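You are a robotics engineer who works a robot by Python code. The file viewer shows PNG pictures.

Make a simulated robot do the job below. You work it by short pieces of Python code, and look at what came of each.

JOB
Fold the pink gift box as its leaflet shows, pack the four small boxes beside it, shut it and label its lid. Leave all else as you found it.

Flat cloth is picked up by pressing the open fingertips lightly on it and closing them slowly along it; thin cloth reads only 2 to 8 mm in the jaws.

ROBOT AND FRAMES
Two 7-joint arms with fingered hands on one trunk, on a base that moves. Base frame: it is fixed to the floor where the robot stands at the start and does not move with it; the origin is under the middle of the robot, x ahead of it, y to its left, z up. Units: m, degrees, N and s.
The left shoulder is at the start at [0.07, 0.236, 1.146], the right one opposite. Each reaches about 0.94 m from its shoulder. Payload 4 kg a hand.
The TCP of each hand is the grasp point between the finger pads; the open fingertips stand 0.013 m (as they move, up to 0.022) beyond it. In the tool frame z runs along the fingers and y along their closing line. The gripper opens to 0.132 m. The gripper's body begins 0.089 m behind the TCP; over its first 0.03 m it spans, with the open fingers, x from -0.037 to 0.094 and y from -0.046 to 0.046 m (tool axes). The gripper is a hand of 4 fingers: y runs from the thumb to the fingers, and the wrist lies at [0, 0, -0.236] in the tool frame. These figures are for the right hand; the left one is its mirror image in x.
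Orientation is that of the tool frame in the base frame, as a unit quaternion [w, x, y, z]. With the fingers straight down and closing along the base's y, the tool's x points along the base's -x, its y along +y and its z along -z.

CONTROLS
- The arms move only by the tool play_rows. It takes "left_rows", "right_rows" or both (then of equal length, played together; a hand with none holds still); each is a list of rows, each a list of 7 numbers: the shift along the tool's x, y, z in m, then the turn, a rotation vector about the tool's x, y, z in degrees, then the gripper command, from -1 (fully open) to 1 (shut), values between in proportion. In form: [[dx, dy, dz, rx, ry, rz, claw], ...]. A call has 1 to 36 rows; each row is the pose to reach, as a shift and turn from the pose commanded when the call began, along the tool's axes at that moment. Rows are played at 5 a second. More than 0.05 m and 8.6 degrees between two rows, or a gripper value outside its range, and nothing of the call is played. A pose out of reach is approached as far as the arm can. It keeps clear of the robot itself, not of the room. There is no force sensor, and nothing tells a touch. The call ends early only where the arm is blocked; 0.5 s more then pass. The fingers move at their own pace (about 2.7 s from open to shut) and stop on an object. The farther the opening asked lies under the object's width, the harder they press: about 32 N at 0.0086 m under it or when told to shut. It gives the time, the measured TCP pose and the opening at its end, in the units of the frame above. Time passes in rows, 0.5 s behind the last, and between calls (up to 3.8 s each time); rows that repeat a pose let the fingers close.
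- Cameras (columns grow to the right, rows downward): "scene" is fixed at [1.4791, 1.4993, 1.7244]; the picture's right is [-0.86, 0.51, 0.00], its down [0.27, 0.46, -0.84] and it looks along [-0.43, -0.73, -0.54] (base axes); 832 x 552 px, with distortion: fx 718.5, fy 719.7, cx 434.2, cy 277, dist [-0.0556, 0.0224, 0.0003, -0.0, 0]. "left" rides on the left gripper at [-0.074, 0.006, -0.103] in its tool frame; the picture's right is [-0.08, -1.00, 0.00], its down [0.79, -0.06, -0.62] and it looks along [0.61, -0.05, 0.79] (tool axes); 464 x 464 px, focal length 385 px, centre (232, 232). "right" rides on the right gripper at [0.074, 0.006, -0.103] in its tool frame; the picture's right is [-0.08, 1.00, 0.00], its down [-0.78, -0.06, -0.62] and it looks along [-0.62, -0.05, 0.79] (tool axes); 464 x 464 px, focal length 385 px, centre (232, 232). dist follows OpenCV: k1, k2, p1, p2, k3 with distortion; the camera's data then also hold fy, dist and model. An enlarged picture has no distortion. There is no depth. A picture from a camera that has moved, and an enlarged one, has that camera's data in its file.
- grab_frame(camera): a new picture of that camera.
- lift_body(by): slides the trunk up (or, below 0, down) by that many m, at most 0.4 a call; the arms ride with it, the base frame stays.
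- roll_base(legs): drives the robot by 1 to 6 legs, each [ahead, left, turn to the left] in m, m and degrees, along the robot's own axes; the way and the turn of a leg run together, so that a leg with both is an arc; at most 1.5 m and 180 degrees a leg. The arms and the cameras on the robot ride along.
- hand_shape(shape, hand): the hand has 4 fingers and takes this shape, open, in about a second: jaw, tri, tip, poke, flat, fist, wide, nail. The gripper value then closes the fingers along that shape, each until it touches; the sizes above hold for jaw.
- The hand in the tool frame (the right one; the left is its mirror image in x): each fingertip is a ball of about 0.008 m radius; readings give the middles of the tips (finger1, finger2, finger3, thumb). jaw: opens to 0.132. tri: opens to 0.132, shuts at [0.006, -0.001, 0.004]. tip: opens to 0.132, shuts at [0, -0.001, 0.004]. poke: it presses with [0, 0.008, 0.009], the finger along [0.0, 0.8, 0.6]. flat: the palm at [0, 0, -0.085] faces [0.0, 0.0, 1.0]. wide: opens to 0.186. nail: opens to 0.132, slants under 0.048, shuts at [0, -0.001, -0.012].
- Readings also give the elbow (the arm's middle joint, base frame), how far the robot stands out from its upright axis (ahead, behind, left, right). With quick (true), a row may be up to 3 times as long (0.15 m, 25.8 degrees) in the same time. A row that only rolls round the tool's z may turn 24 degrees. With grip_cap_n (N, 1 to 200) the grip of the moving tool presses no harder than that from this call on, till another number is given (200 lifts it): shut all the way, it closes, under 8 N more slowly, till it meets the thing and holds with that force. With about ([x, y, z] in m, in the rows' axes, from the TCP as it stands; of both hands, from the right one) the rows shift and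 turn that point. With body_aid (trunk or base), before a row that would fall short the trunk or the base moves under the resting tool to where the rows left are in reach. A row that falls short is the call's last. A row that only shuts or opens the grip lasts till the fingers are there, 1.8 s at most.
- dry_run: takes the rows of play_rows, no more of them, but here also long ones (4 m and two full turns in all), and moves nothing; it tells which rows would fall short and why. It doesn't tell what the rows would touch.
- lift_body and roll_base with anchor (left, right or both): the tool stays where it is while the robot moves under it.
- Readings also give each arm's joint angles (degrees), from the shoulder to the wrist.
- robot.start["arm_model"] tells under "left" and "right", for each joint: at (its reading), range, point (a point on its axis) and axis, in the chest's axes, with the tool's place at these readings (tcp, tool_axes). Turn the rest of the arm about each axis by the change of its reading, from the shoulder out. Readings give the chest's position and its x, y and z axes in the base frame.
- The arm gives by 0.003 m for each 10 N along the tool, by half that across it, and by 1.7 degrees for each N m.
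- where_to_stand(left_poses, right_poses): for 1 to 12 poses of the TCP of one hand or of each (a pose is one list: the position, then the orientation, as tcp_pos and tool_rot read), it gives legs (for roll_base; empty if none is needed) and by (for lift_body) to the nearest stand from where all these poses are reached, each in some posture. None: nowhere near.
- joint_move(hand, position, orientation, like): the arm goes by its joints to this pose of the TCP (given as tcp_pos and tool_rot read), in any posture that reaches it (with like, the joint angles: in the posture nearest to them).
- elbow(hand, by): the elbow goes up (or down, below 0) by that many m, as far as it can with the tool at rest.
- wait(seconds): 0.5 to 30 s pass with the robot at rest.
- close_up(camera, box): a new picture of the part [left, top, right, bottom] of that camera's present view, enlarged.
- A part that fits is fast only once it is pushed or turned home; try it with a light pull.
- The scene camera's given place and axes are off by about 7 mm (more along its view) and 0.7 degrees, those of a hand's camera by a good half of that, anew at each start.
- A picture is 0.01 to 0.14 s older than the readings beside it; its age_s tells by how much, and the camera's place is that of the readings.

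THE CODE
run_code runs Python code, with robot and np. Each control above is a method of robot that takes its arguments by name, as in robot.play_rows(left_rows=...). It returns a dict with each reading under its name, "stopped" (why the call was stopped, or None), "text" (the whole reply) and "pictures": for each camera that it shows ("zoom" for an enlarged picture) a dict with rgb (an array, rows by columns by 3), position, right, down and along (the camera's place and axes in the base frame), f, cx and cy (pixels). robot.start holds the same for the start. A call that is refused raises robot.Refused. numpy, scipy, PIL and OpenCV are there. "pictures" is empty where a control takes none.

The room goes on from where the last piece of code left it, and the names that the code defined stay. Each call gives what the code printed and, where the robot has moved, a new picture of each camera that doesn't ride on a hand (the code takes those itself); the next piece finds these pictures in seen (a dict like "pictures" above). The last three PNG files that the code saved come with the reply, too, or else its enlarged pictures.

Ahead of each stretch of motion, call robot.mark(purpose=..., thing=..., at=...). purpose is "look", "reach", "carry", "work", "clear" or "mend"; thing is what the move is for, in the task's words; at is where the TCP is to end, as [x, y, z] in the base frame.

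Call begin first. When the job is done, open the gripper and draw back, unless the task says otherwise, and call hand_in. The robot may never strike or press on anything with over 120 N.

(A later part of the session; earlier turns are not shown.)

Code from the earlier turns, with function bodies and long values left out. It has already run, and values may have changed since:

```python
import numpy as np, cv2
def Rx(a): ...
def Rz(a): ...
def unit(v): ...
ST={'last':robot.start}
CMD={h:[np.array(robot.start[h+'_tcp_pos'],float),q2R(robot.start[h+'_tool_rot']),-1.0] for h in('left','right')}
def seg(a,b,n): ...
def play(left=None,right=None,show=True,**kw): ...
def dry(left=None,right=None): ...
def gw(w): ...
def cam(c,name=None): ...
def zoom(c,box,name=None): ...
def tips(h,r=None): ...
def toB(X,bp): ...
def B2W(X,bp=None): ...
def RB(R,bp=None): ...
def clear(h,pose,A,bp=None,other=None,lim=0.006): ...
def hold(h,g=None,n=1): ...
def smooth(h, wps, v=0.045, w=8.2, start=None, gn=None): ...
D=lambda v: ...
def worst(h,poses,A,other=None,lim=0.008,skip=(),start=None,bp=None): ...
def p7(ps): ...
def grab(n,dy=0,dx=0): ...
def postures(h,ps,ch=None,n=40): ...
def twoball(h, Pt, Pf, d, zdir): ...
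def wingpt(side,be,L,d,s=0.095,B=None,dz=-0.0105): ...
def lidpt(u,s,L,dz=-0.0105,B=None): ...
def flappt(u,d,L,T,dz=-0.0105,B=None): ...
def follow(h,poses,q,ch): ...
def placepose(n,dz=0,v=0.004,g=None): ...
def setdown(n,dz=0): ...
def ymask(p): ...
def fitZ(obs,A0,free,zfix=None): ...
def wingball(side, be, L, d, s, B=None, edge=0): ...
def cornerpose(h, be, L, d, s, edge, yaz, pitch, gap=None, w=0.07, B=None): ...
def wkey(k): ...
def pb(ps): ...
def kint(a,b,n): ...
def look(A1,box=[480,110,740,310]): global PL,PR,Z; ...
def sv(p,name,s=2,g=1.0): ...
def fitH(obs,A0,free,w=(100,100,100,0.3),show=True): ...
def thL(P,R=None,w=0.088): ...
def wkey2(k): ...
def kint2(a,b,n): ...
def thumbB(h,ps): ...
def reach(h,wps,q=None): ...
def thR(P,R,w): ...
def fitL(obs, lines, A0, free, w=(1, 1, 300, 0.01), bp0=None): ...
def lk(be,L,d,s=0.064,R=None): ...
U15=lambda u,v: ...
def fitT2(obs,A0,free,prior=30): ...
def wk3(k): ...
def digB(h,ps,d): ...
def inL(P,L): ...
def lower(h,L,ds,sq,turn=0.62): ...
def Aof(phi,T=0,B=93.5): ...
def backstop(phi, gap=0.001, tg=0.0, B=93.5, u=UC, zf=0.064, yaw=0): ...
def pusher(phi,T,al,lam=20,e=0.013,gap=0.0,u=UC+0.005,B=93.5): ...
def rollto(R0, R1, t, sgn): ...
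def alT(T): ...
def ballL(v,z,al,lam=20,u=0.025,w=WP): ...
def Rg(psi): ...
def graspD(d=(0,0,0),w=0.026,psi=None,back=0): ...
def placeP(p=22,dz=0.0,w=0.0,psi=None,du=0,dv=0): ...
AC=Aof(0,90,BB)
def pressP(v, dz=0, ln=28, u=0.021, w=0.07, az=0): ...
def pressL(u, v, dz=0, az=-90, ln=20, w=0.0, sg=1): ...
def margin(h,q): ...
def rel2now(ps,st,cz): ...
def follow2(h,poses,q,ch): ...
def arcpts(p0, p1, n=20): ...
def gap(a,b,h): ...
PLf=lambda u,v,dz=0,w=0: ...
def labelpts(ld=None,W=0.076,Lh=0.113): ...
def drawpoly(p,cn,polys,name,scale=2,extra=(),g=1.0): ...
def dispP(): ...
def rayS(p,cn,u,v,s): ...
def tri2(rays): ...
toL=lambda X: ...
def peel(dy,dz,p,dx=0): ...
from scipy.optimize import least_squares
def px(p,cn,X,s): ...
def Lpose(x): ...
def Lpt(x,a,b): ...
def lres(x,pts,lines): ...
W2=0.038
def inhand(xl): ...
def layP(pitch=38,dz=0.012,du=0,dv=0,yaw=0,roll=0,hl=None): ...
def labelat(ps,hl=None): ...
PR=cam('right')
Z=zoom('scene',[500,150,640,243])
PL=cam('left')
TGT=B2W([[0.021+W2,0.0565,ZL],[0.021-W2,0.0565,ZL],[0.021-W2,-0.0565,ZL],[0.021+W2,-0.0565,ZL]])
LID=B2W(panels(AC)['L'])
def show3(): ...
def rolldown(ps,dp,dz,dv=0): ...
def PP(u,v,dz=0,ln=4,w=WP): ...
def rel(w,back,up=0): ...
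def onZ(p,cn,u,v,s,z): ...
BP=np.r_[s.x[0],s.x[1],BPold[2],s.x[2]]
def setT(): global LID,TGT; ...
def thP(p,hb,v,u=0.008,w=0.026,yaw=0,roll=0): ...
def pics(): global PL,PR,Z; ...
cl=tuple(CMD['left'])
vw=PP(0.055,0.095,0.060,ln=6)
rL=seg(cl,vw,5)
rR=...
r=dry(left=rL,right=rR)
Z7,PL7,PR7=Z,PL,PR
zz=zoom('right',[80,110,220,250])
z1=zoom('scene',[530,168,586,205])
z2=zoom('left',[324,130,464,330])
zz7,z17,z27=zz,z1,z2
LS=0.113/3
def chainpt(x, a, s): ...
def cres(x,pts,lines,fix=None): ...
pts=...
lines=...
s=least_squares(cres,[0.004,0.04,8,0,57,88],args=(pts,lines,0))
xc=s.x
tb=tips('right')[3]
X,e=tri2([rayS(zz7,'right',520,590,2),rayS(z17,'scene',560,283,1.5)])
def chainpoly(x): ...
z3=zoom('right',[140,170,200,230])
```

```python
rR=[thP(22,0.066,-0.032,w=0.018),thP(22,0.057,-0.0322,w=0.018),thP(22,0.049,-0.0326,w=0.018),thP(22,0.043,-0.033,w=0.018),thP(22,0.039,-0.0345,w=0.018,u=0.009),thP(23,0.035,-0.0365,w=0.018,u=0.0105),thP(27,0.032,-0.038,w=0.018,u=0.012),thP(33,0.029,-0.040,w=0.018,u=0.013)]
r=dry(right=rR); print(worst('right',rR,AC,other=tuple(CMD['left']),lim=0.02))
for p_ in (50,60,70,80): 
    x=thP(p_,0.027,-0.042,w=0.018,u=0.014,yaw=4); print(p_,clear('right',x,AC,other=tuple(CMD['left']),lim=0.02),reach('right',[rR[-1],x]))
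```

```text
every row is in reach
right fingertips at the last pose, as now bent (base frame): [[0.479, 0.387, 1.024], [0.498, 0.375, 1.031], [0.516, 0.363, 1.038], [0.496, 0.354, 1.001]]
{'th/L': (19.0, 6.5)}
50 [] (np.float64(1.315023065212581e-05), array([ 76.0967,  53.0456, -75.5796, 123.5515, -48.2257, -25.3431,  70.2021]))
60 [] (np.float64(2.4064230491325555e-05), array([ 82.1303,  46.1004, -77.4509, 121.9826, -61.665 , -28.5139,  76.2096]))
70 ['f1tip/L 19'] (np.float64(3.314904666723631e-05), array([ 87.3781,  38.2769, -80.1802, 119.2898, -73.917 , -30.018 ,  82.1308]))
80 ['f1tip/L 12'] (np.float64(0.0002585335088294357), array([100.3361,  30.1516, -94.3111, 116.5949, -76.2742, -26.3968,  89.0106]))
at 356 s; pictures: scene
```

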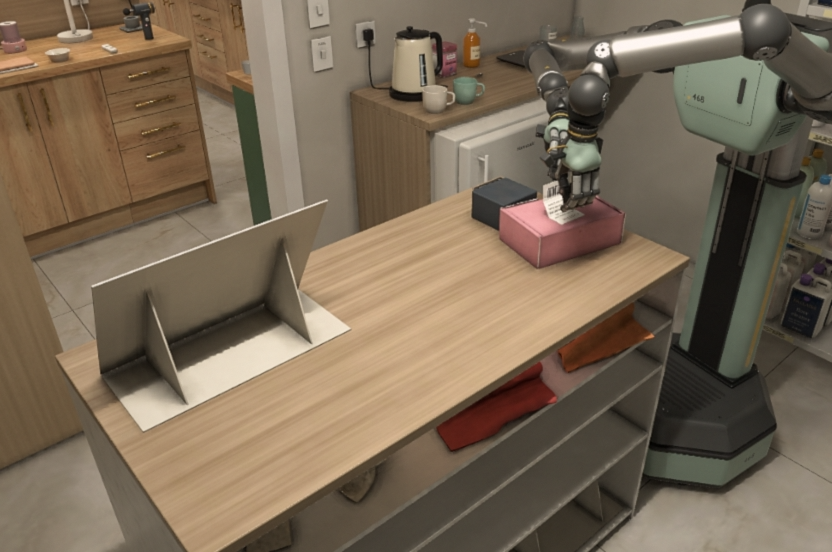

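```python
robot.mark(purpose='mend',thing='label',at=[float(x) for x in rR[-1][0]])
play(right=rR[:3])
def pics2():
    global PR,Z,PL,zz
    PR=cam('right'); Z=zoom('scene',[520,172,600,225]); PL=cam('left'); zz=zoom('right',[60,90,280,310])
    drawpoly(zz,'right',[],'r.png',2,tips('right'),g=0.6); drawpoly(Z,'scene',[TGT],'z.png',1.5,tips('right'),g=0.7); drawpoly(PL,'left',[TGT,LID],'l.png',2)
    print('R',[np.round(toB(t,BP),4) for t in tips('right')])
pics2()
```

```text
t=357.5 stopped=None
 left p=[0.545  0.4798 1.0481] err=[-0.   1.3  0.6] 0.4deg w=0.0053 j=[122.6, 3.2, -130.8, 68.4, -58.9, 46.7, -117.6] el=[0.2758, 0.6545, 1.4]
 right p=[0.4908 0.3667 1.0395] err=[ 0.8 -0.1 -1.4] 0.2deg w=0.0169 j=[59.2, 63.8, -73.0, 127.0, -13.0, -17.7, 63.8] el=[0.1671, -0.1152, 1.1479]
R [array([-0.0102, -0.006 ,  0.1543]), array([ 0.0098, -0.0182,  0.1596]), array([ 0.0288, -0.0314,  0.1634]), array([ 0.008 , -0.0329,  0.1257])]
at 358 s; pictures: scene, r.png, z.png, l.png
```

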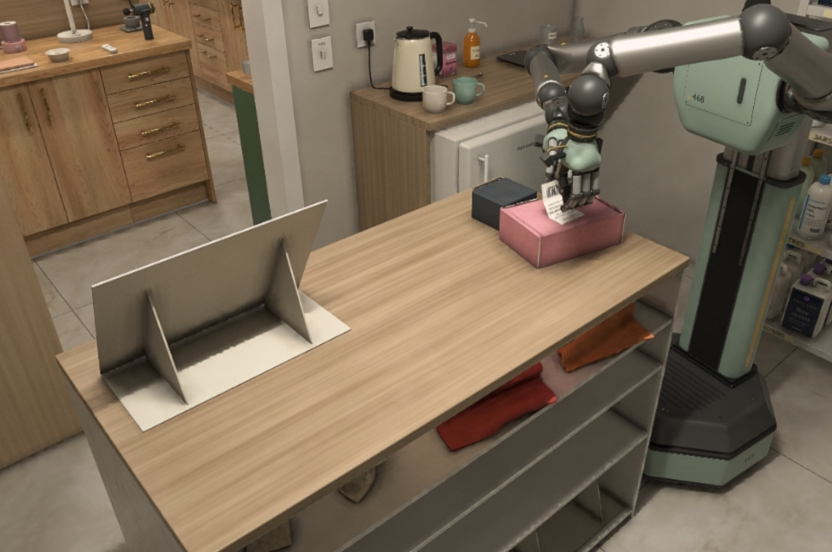

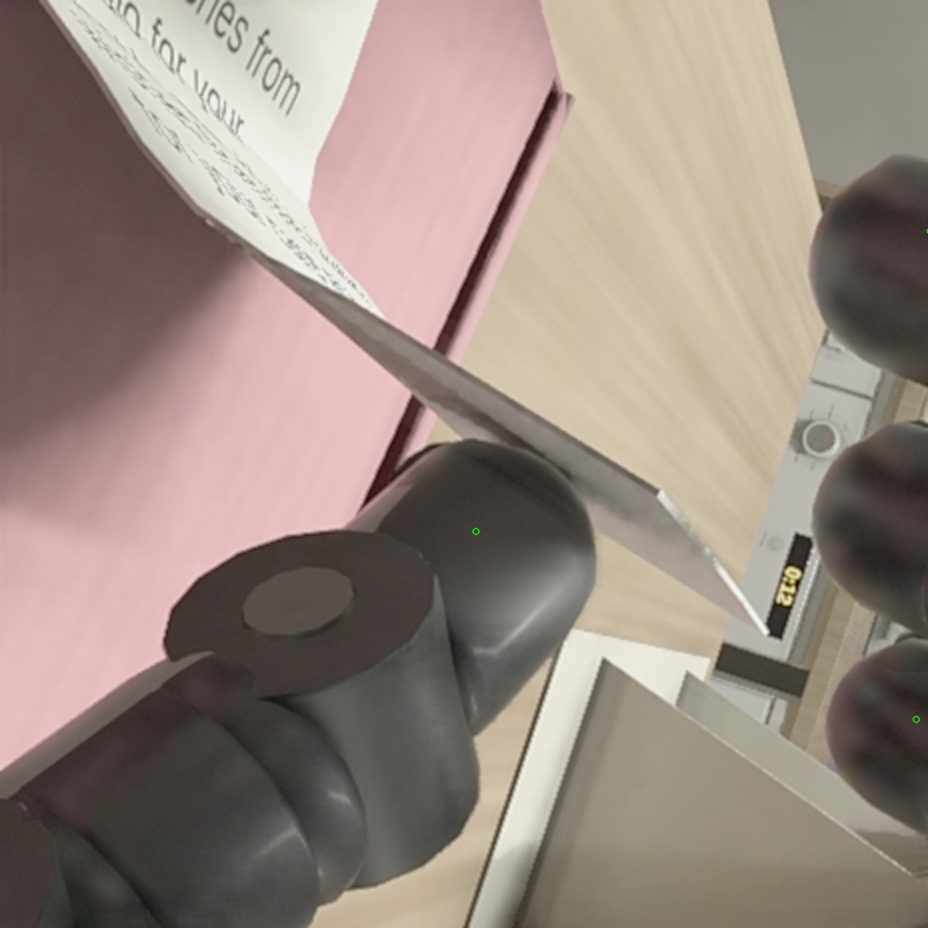

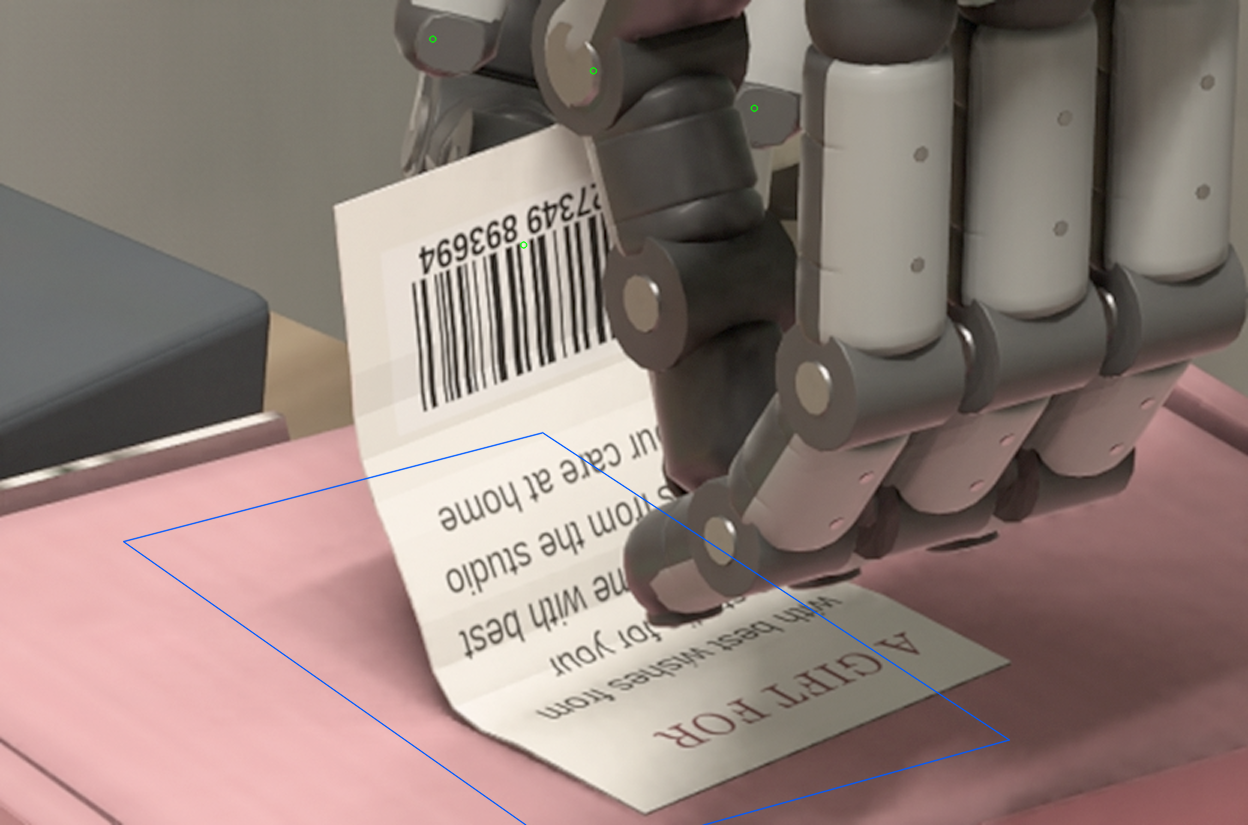

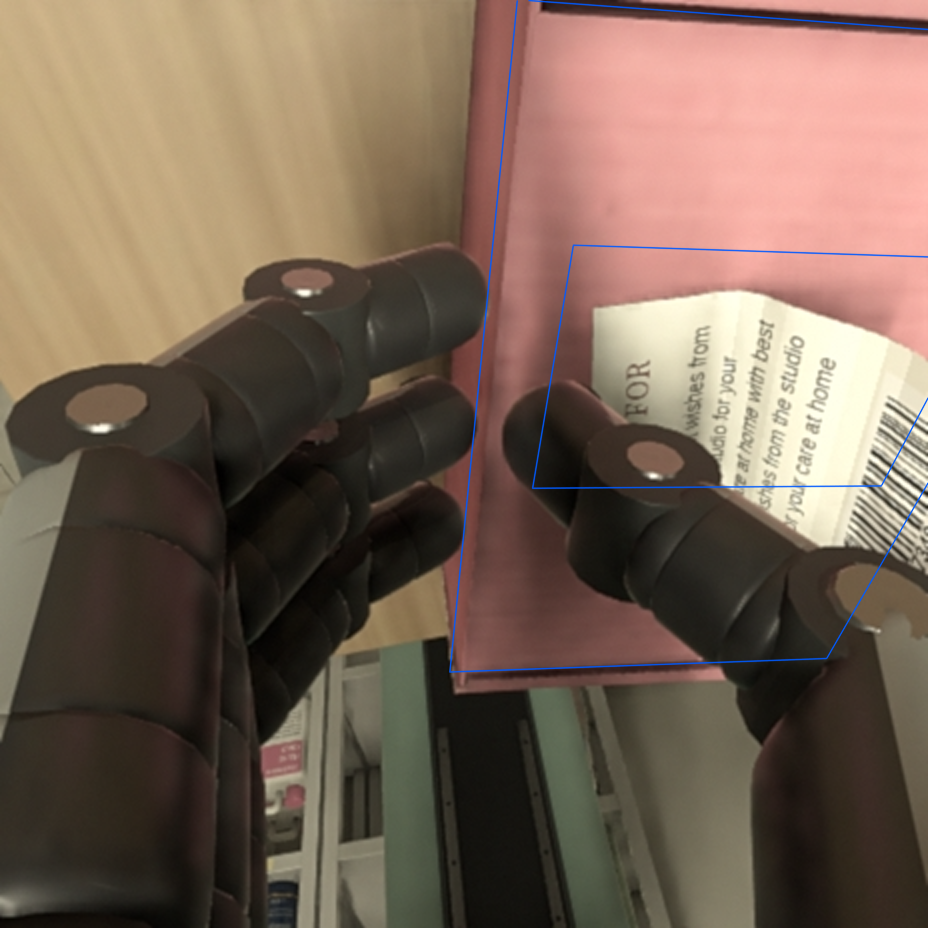

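```python
pp=thP(55,0.0435,-0.0445,w=0.018,u=0.0165,yaw=9)
def thseg(a,b,n): return [thP(*(np.array(a)+(np.array(b)-a)*t)[:3],u=(a[3]+(b[3]-a[3])*t),w=a[4]+(b[4]-a[4])*t,yaw=a[5]+(b[5]-a[5])*t) for t in np.arange(1,n+1)/n]
rR=thseg((22,0.049,-0.0326,0.008,0.018,0),(55,0.0435,-0.0445,0.0165,0.018,9),6)
r=dry(right=rR); print(worst('right',rR,AC,other=tuple(CMD['left']),lim=0.02))
assert 'every row is in reach' in r['text']
robot.mark(purpose='mend',thing='label',at=[float(x) for x in rR[-1][0]])
play(right=rR); pics2()
```

```text
every row is in reach
right fingertips at the last pose, as now bent (base frame): [[0.477, 0.386, 1.025], [0.497, 0.38, 1.035], [0.516, 0.374, 1.046], [0.499, 0.35, 1.015]]
{}
t=359.8 stopped=None
 left p=[0.545  0.4798 1.0481] err=[-0.   1.3  0.6] 0.4deg w=0.0053 j=[122.7, 3.2, -130.7, 68.5, -59.0, 46.7, -117.6] el=[0.2758, 0.6545, 1.4]
 right p=[0.4954 0.3628 1.0304] err=[-0.9 -0.7  0.1] 0.2deg w=0.0171 j=[81.4, 52.0, -75.8, 122.5, -54.4, -20.2, 68.8] el=[0.2357, -0.0695, 1.198]
R [array([-0.009 , -0.0109,  0.1312]), array([ 0.0119, -0.015 ,  0.1423]), array([ 0.0321, -0.021 ,  0.1527]), array([ 0.0154, -0.0445,  0.1223])]
at 360 s; pictures: scene, r.png, z.png, l.png
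```

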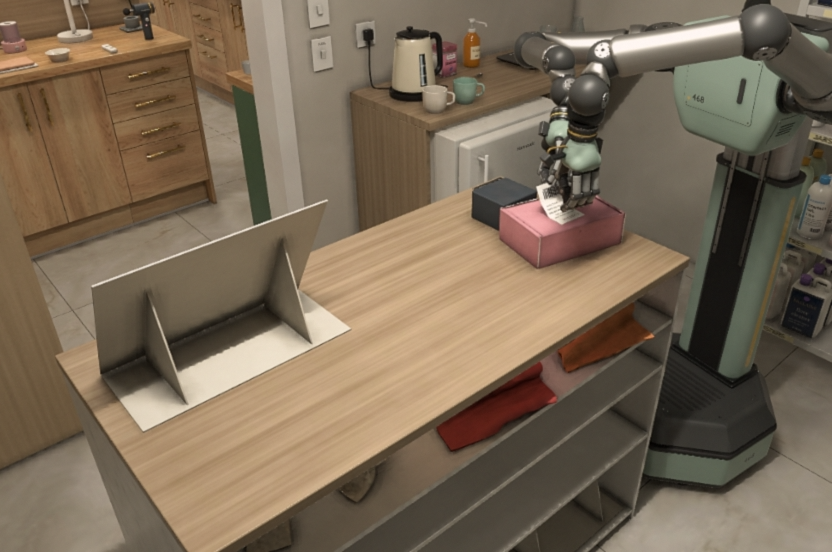

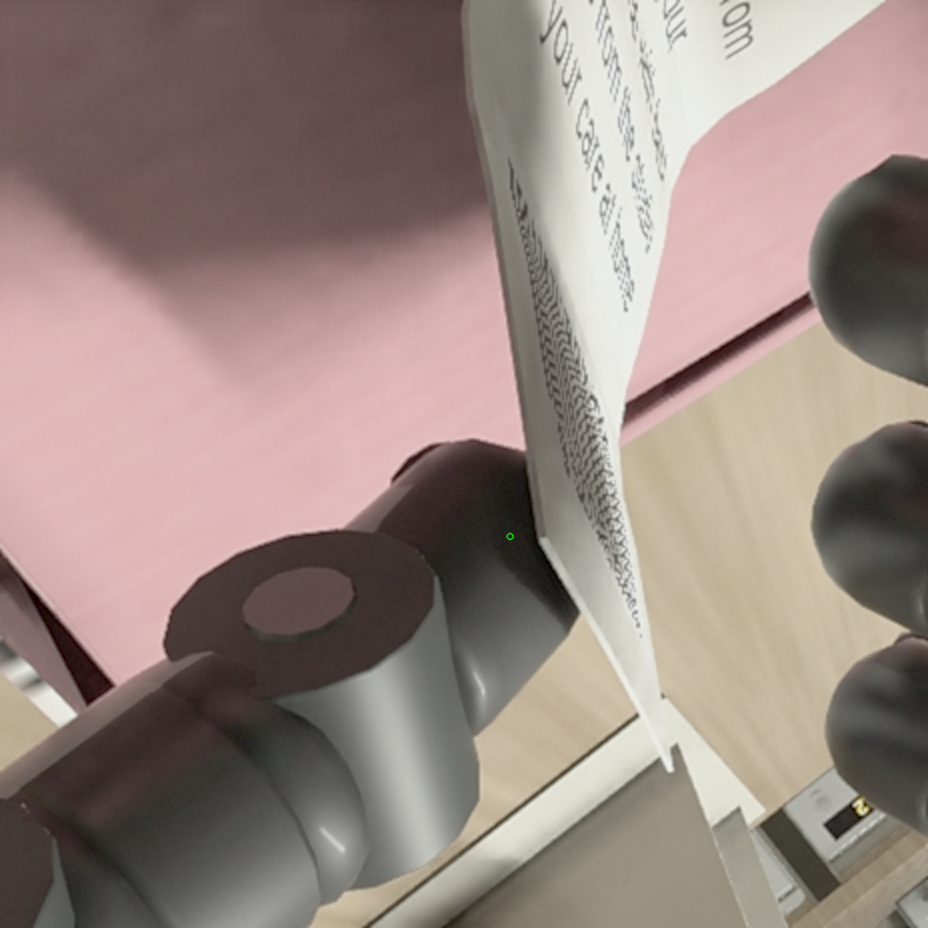

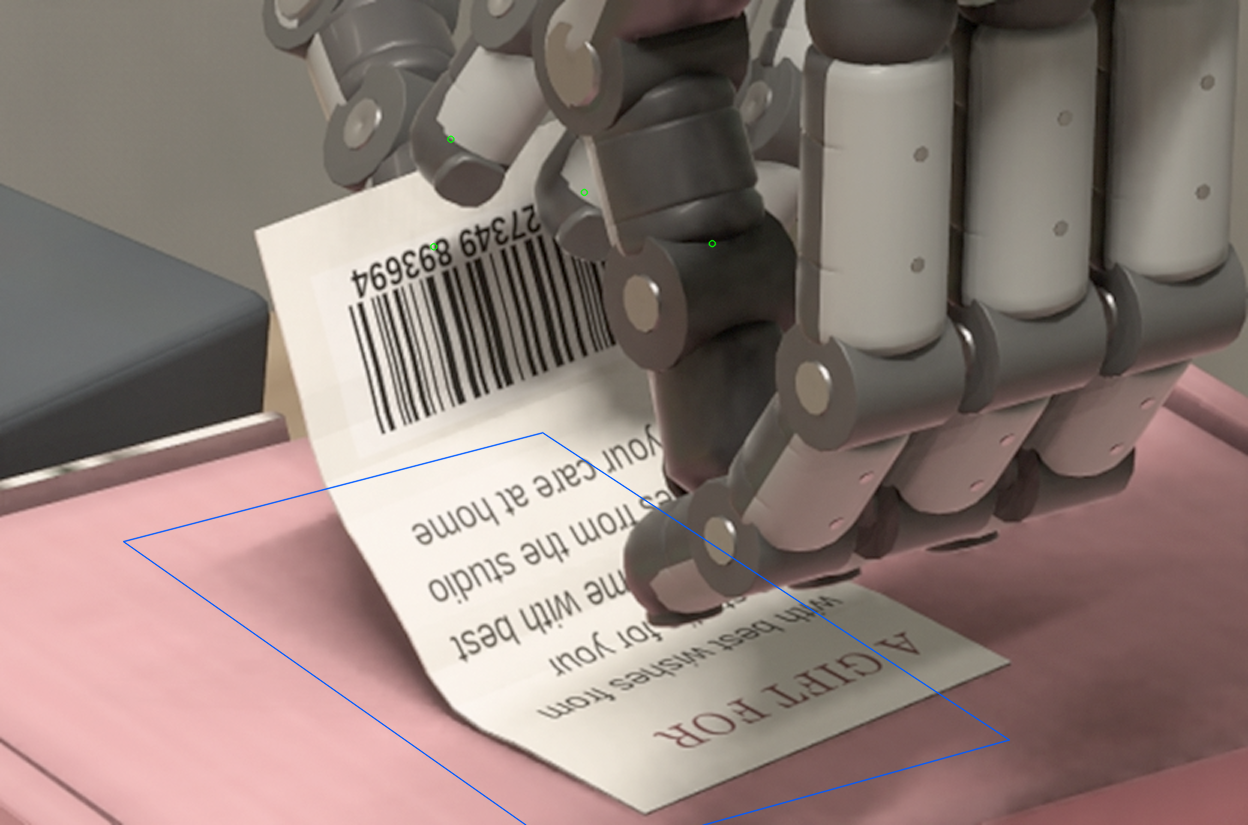

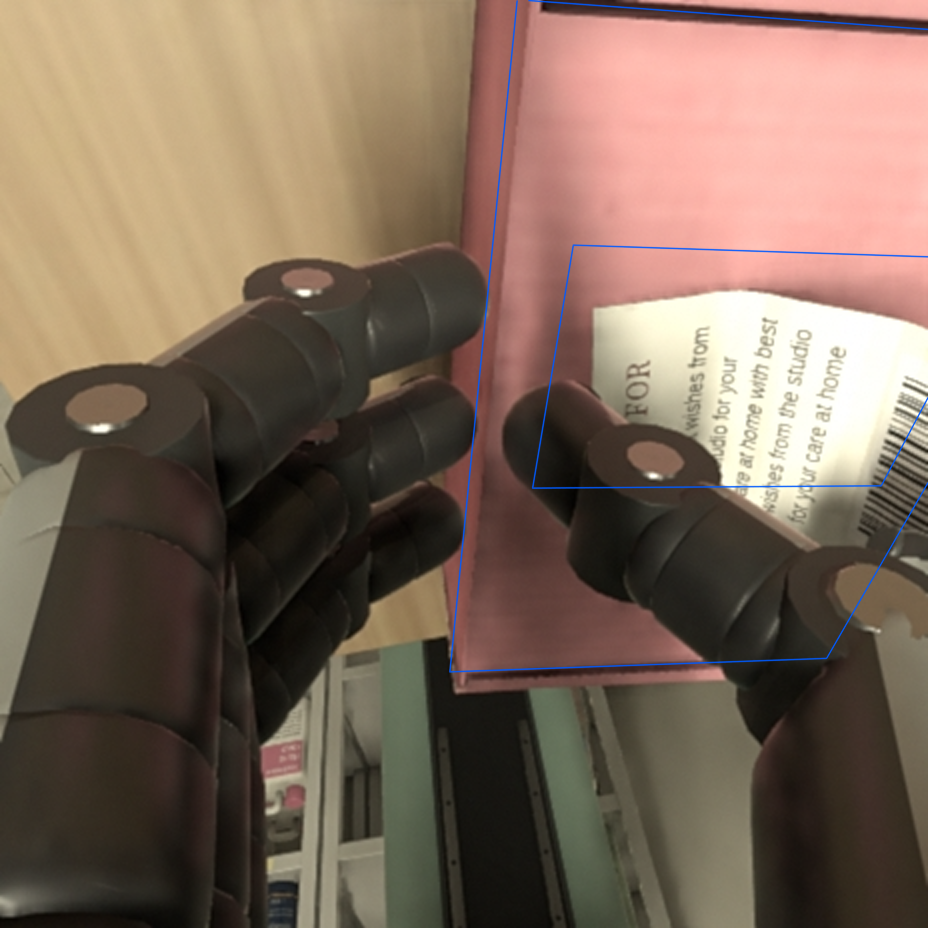

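```python
c=tuple(CMD['right']); nv=c[1][:,1]
pinch=(c[0]-nv*0.005,c[1],1.0)
rR=[(c[0]-nv*0.002,c[1],gw(0.010)),(c[0]-nv*0.004,c[1],gw(0.004))]+[pinch]*6
hl=PP(0.090,0.012,-0.002,ln=2)
rL=smooth('left',[PP(0.082,0.045,0.032,ln=4),PP(0.090,0.013,0.010,ln=2)],v=0.022)+[PP(0.090,0.012,0.003,ln=2),hl]
print(len(rL)); r=dry(left=rL,right=rR); print(worst('left',rL,AC,other=pinch,lim=0.03,skip=('/L','/O','/S','/I','/W','/E','/T')))
assert 'every row is in reach' in r['text']
```

```text
7
every row is in reach
left fingertips at the last pose, as now bent (base frame): [[0.6, 0.404, 0.979], [0.577, 0.405, 0.979], [0.554, 0.406, 0.979], [0.576, 0.384, 0.982]]
right fingertips at the last pose, as now bent (base frame): [[0.478, 0.382, 1.022], [0.497, 0.375, 1.032], [0.517, 0.37, 1.043], [0.5, 0.346, 1.013]]
{'f1tip/Bp': (13.0, 6.0), 'f1/Bp': (20.0, 6.0), 'f1tip/Fp': (22.0, 6.0), 'f2tip/Bp': (25.0, 5.8), 'thtip/Fp': (25.0, 6.0), 'palm/other': (27.0, 5.8), 'f2/Bp': (29.0, 6.0)}
at 360 s; pictures: scene
```

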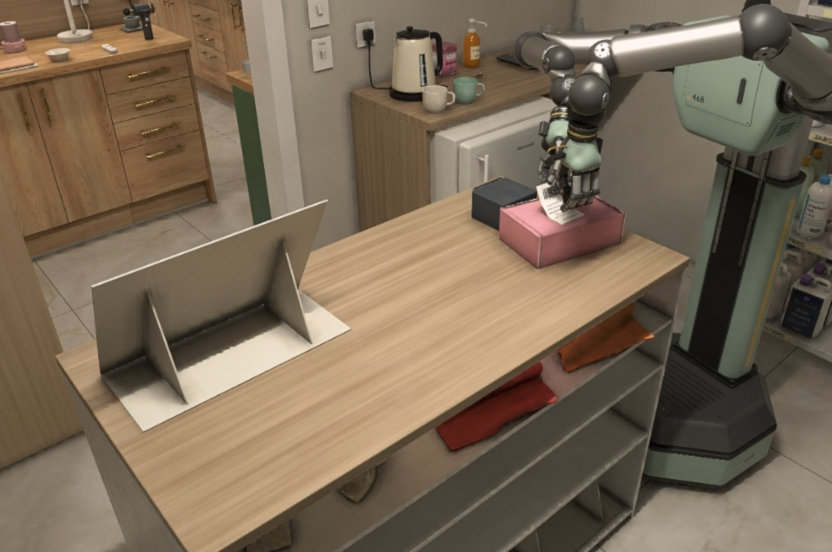

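```python
hl=PP(0.090,0.040,-0.002,ln=2)
rL=smooth('left',[PP(0.080,0.058,0.032,ln=4),PP(0.090,0.041,0.010,ln=2)],v=0.02)+[PP(0.090,0.040,0.003,ln=2),hl]
r=dry(left=rL,right=rR); assert 'every row is in reach' in r['text']
robot.mark(purpose='mend',thing='label',at=[float(x) for x in pinch[0]])
play(left=rL,right=rR,grip_cap_n=7); pics2(); print(ST['last']['right_fingertips'],[np.round(toB(t,BP),4) for t in tips('left')])
```

```text
every row is in reach
left fingertips at the last pose, as now bent (base frame): [[0.601, 0.432, 0.979], [0.578, 0.433, 0.979], [0.555, 0.434, 0.979], [0.577, 0.412, 0.982]]
right fingertips at the last pose, as now bent (base frame): [[0.478, 0.382, 1.022], [0.497, 0.375, 1.032], [0.517, 0.37, 1.043], [0.5, 0.346, 1.013]]
t=362.6 stopped=None
 left p=[0.5779 0.4229 0.9865] err=[0.7 1.5 1.7] 0.5deg w=0.0053 j=[112.8, -12.7, -139.3, 48.7, -56.4, 51.9, -117.0] el=[0.2915, 0.5647, 1.3369]
 right p=[0.4967 0.3589 1.0281] err=[-0.  -0.5  0.7] 0.3deg w=0.0000 j=[80.9, 52.7, -75.7, 122.3, -53.9, -19.8, 67.8] el=[0.2386, -0.0686, 1.2024]
R [array([-0.0052, -0.0276,  0.1211]), array([ 0.0146, -0.0272,  0.133 ]), array([ 0.0331, -0.0347,  0.1441]), array([ 0.0156, -0.041 ,  0.1265])]
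[[0.0228, 0.0026, 0.004], [0.0002, 0.0071, 0.006], [-0.0224, 0.0049, 0.0035], [-0.0002, -0.008, 0.0032]] [array([0.114 , 0.0414, 0.086 ]), array([0.0912, 0.042 , 0.0862]), array([0.0679, 0.0418, 0.0861]), array([0.0915, 0.0207, 0.0889])]
at 363 s; pictures: scene, r.png, z.png, l.png
```

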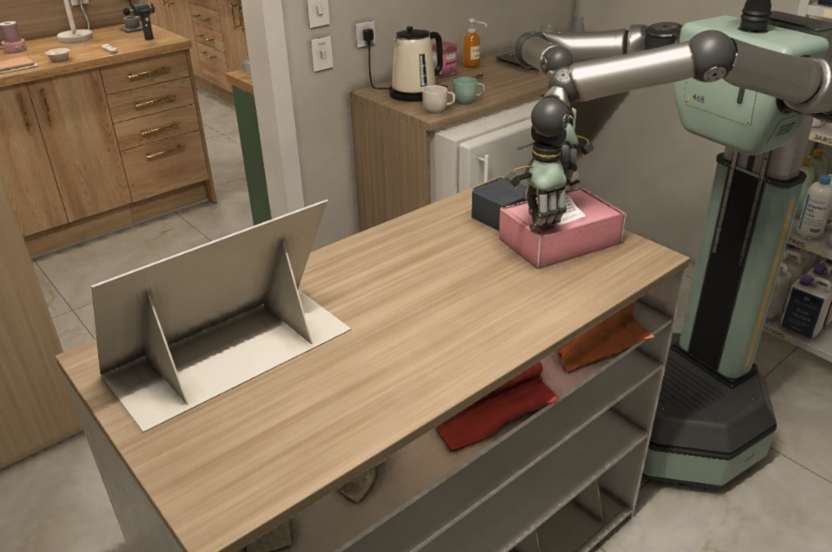

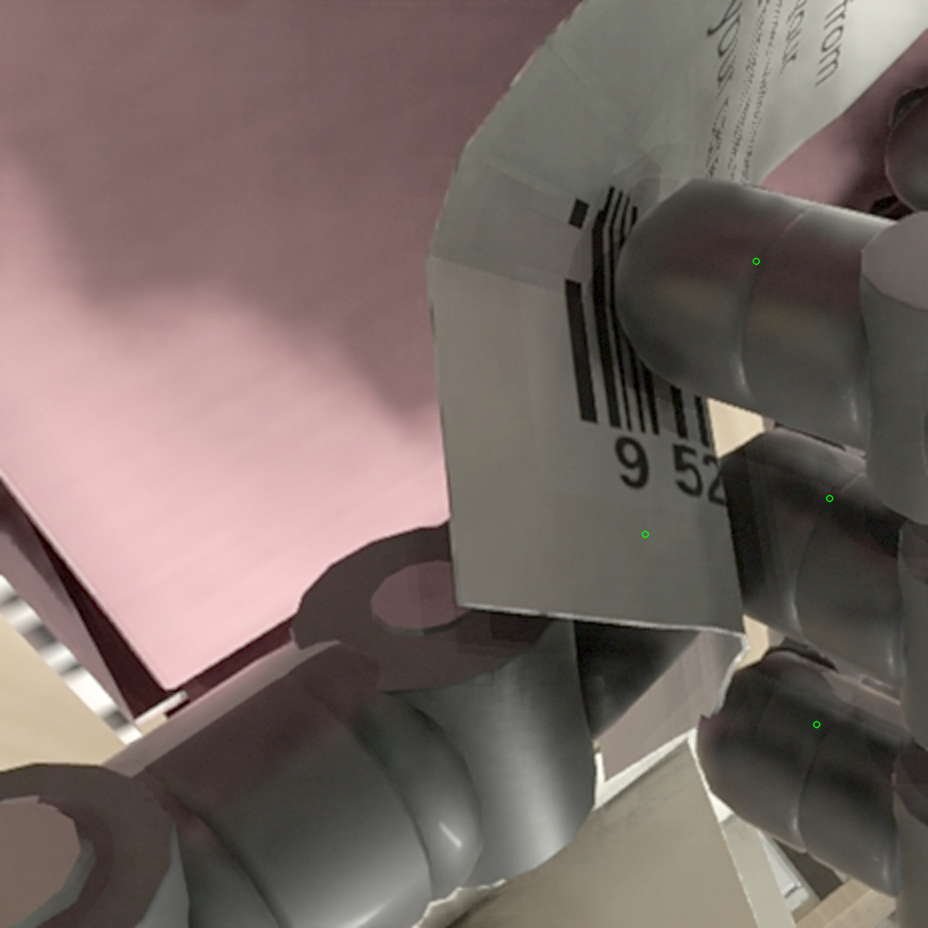

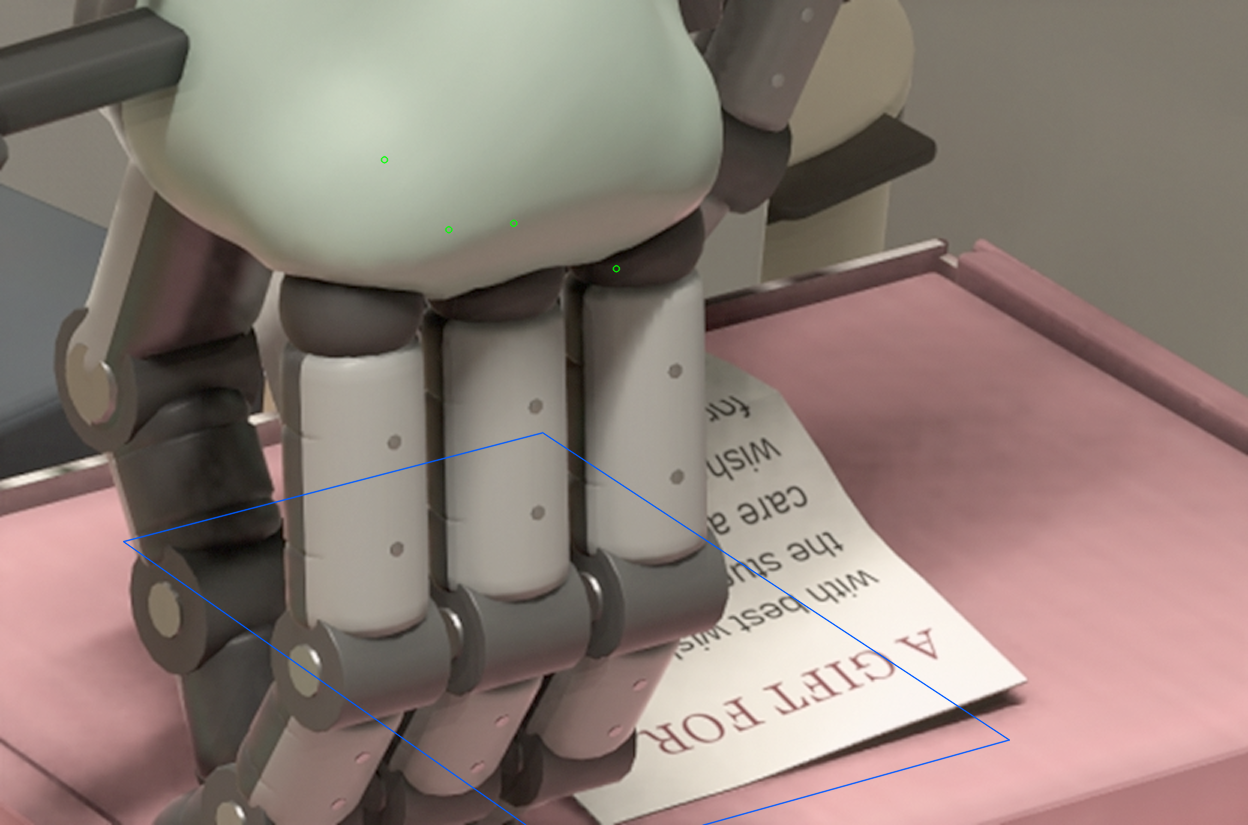

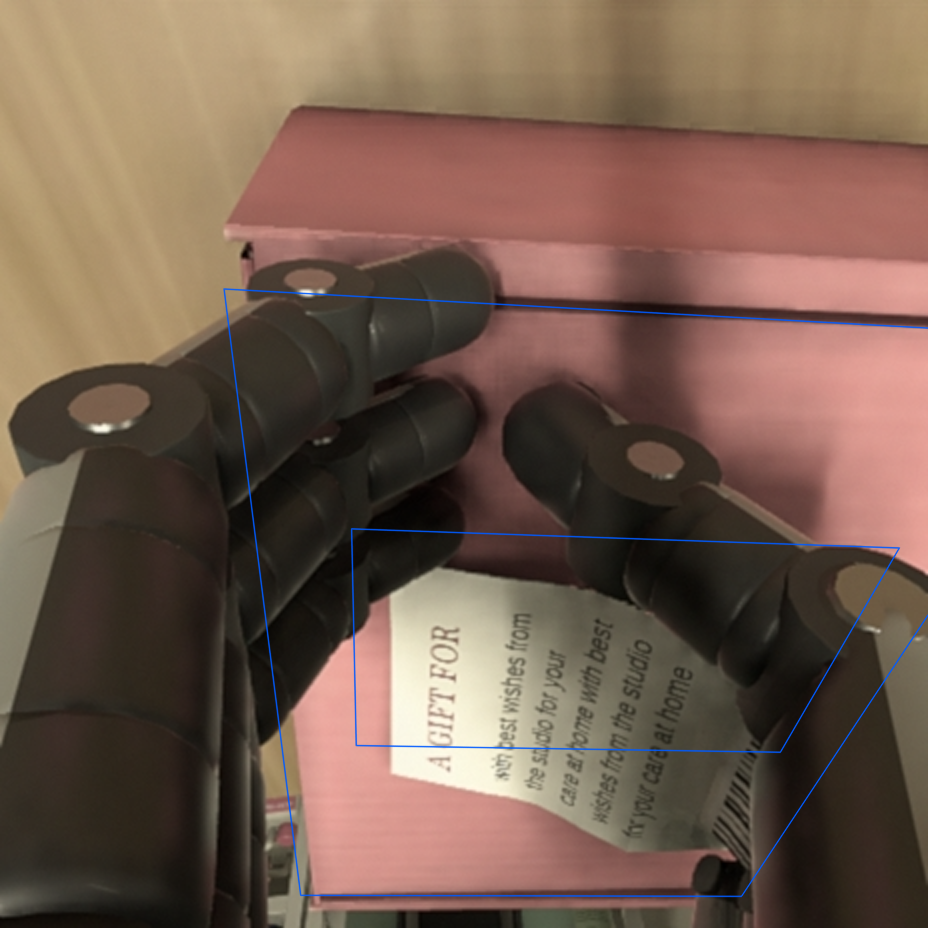

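```python
Z8,PL8,PR8=Z,PL,PR
z1=zoom('scene',[520,190,600,243]); drawpoly(z1,'scene',[TGT,LID],'z.png',1.5,g=0.7); drawpoly(PR,'right',[TGT,LID],'r.png',2,g=0.7)
X,e=tri2([rayS(Z8,'scene',1026,681,1.5),rayS(PL8,'left',392,773,2)]); print('near rear',np.round(toB(X,BP),4),e)
```

```text
near rear [-0.028   0.0459  0.0808] [np.float64(0.4), np.float64(0.4)]
at 363 s; pictures: z.png, r.png
```

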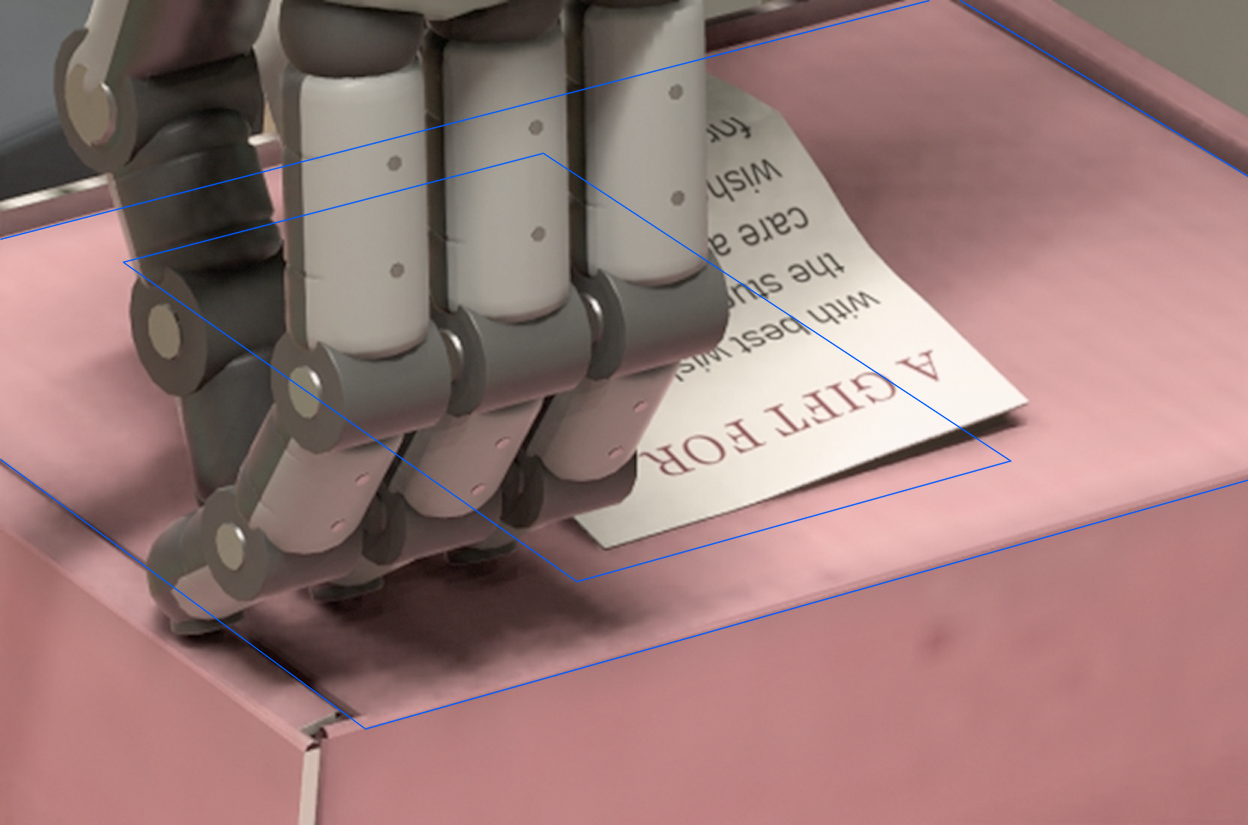

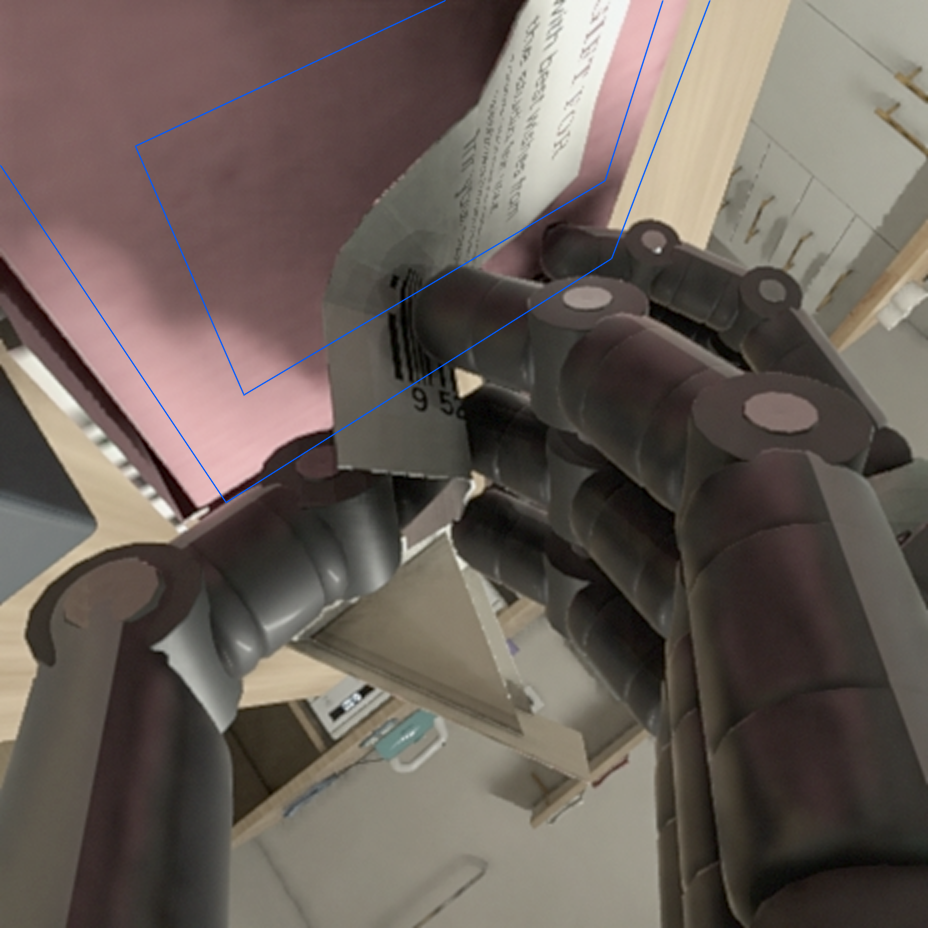

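```python
Xn=X; Xf,e=tri2([rayS(z1,'scene',605,548,1.5),rayS(PR8,'right',578,178,2)]); print('far rear',np.round(toB(Xf,BP),4),e,np.round(toB(onZ(z1,'scene',605,548,1.5,BP[2]+.0775),BP),4))
for n,uv in [('hinge far',(345,722)),('hinge near',(1248,474))]: print(n,np.round(toB(onZ(z1,'scene',*uv,1.5,BP[2]+.0775),BP),4))
a,b=toB(Xn,BP),toB(onZ(z1,'scene',605,548,1.5,BP[2]+.0775),BP); print((a+b)/2,np.degrees(np.arctan2(b[1]-a[1],b[0]-a[0])),np.linalg.norm(a-b))
```

```text
far rear [0.0487 0.0456 0.0778] [np.float64(2.4), np.float64(2.4)] [0.0474 0.0477 0.0775]
hinge far [0.1088 0.0718 0.0775]
hinge near [-0.0466  0.0733  0.0775]
[0.0097 0.0468 0.0791] 1.3730560123808964 0.07541383243792633
at 363 s; pictures: none, as the robot has not moved
```

```python
c=tuple(CMD['right'])
def about(ps,d,dp=0,yaw=0,w=None):
    G=ps[0]+ps[1]@[0,0,0.004]; Rr=RB(Rz(yaw)@Rx(-dp))@Rz(-BP[3]); return (G+D(d)+Rr@(ps[0]-G),Rr@ps[1],ps[2] if w is None else gw(w))
g1=about(c,(0.008,0.0005,-0.013),dp=-8,yaw=-2)
rR=hold('right',n=1)+[about(c,(0.002,0.001,0.0),-1.5,-0.5),about(c,(0.005,0.002,-0.001),-3,-1.2),about(c,(0.0075,0.002,-0.004),-5,-1.8),about(c,(0.008,0.0015,-0.009),-7,-2),g1]
rL=[PP(0.090,0.040,0.006,ln=2),PP(0.080,0.043,0.018,ln=3),PP(0.062,0.046,0.023,ln=3),PP(0.043,0.047,0.022,ln=4),PP(0.028,0.047,0.018,ln=4),PP(0.021,0.046,0.013,ln=4)]
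r=dry(left=rL,right=rR); print(worst('left',rL,{},other=g1,lim=0.03),worst('right',rR,AC,lim=0.02),clear('left',PP(0.021,0.046,-0.004,ln=2),{},other=g1,lim=0.03))
assert 'every row is in reach' in r['text']
```

```text
every row is in reach
left fingertips at the last pose, as now bent (base frame): [[0.532, 0.441, 0.994], [0.509, 0.442, 0.994], [0.486, 0.443, 0.994], [0.508, 0.422, 0.997]]
right fingertips at the last pose, as now bent (base frame): [[0.487, 0.371, 1.002], [0.507, 0.367, 1.014], [0.525, 0.357, 1.024], [0.506, 0.355, 1.006]]
{'th/other': (10.0, 5.0), 'thtip/other': (26.0, 5.0)} {} ['th/other 9', 'thtip/other 30', 'palm/other 25']
at 363 s; pictures: scene
```

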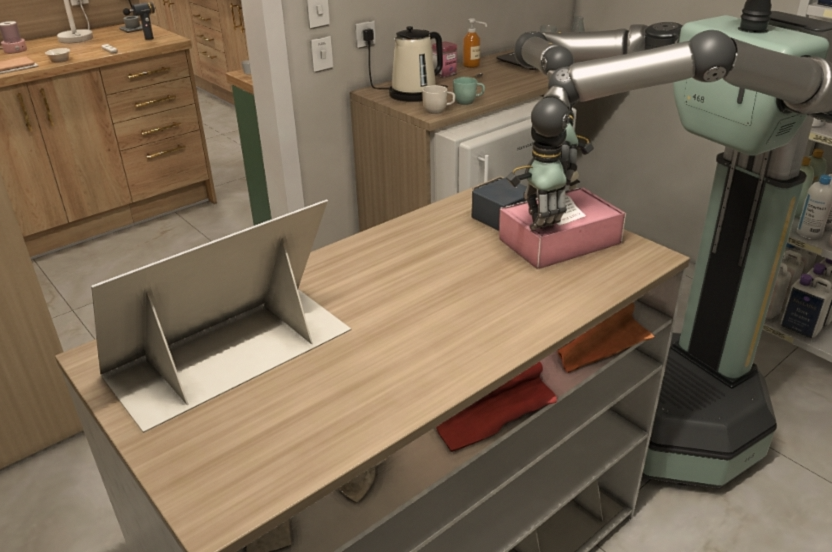

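```python
robot.mark(purpose='mend',thing='label',at=[float(x) for x in g1[0]])
play(left=rL,right=rR); pics()
```

```text
t=364.3 stopped=None
 left p=[0.5096 0.432  0.9999] err=[ 1.   1.  -0.3] 0.3deg w=0.0046 j=[119.2, 1.6, -125.8, 75.9, -58.0, 37.5, -108.7] el=[0.2851, 0.6438, 1.3846]
 right p=[0.5047 0.3589 1.0123] err=[ 0.1 -0.3 -1.8] 0.5deg w=0.0000 j=[73.4, 56.6, -75.3, 122.3, -41.3, -20.5, 62.6] el=[0.2129, -0.0873, 1.174]
at 364 s; pictures: scene, r.png, z.png, l.png
```

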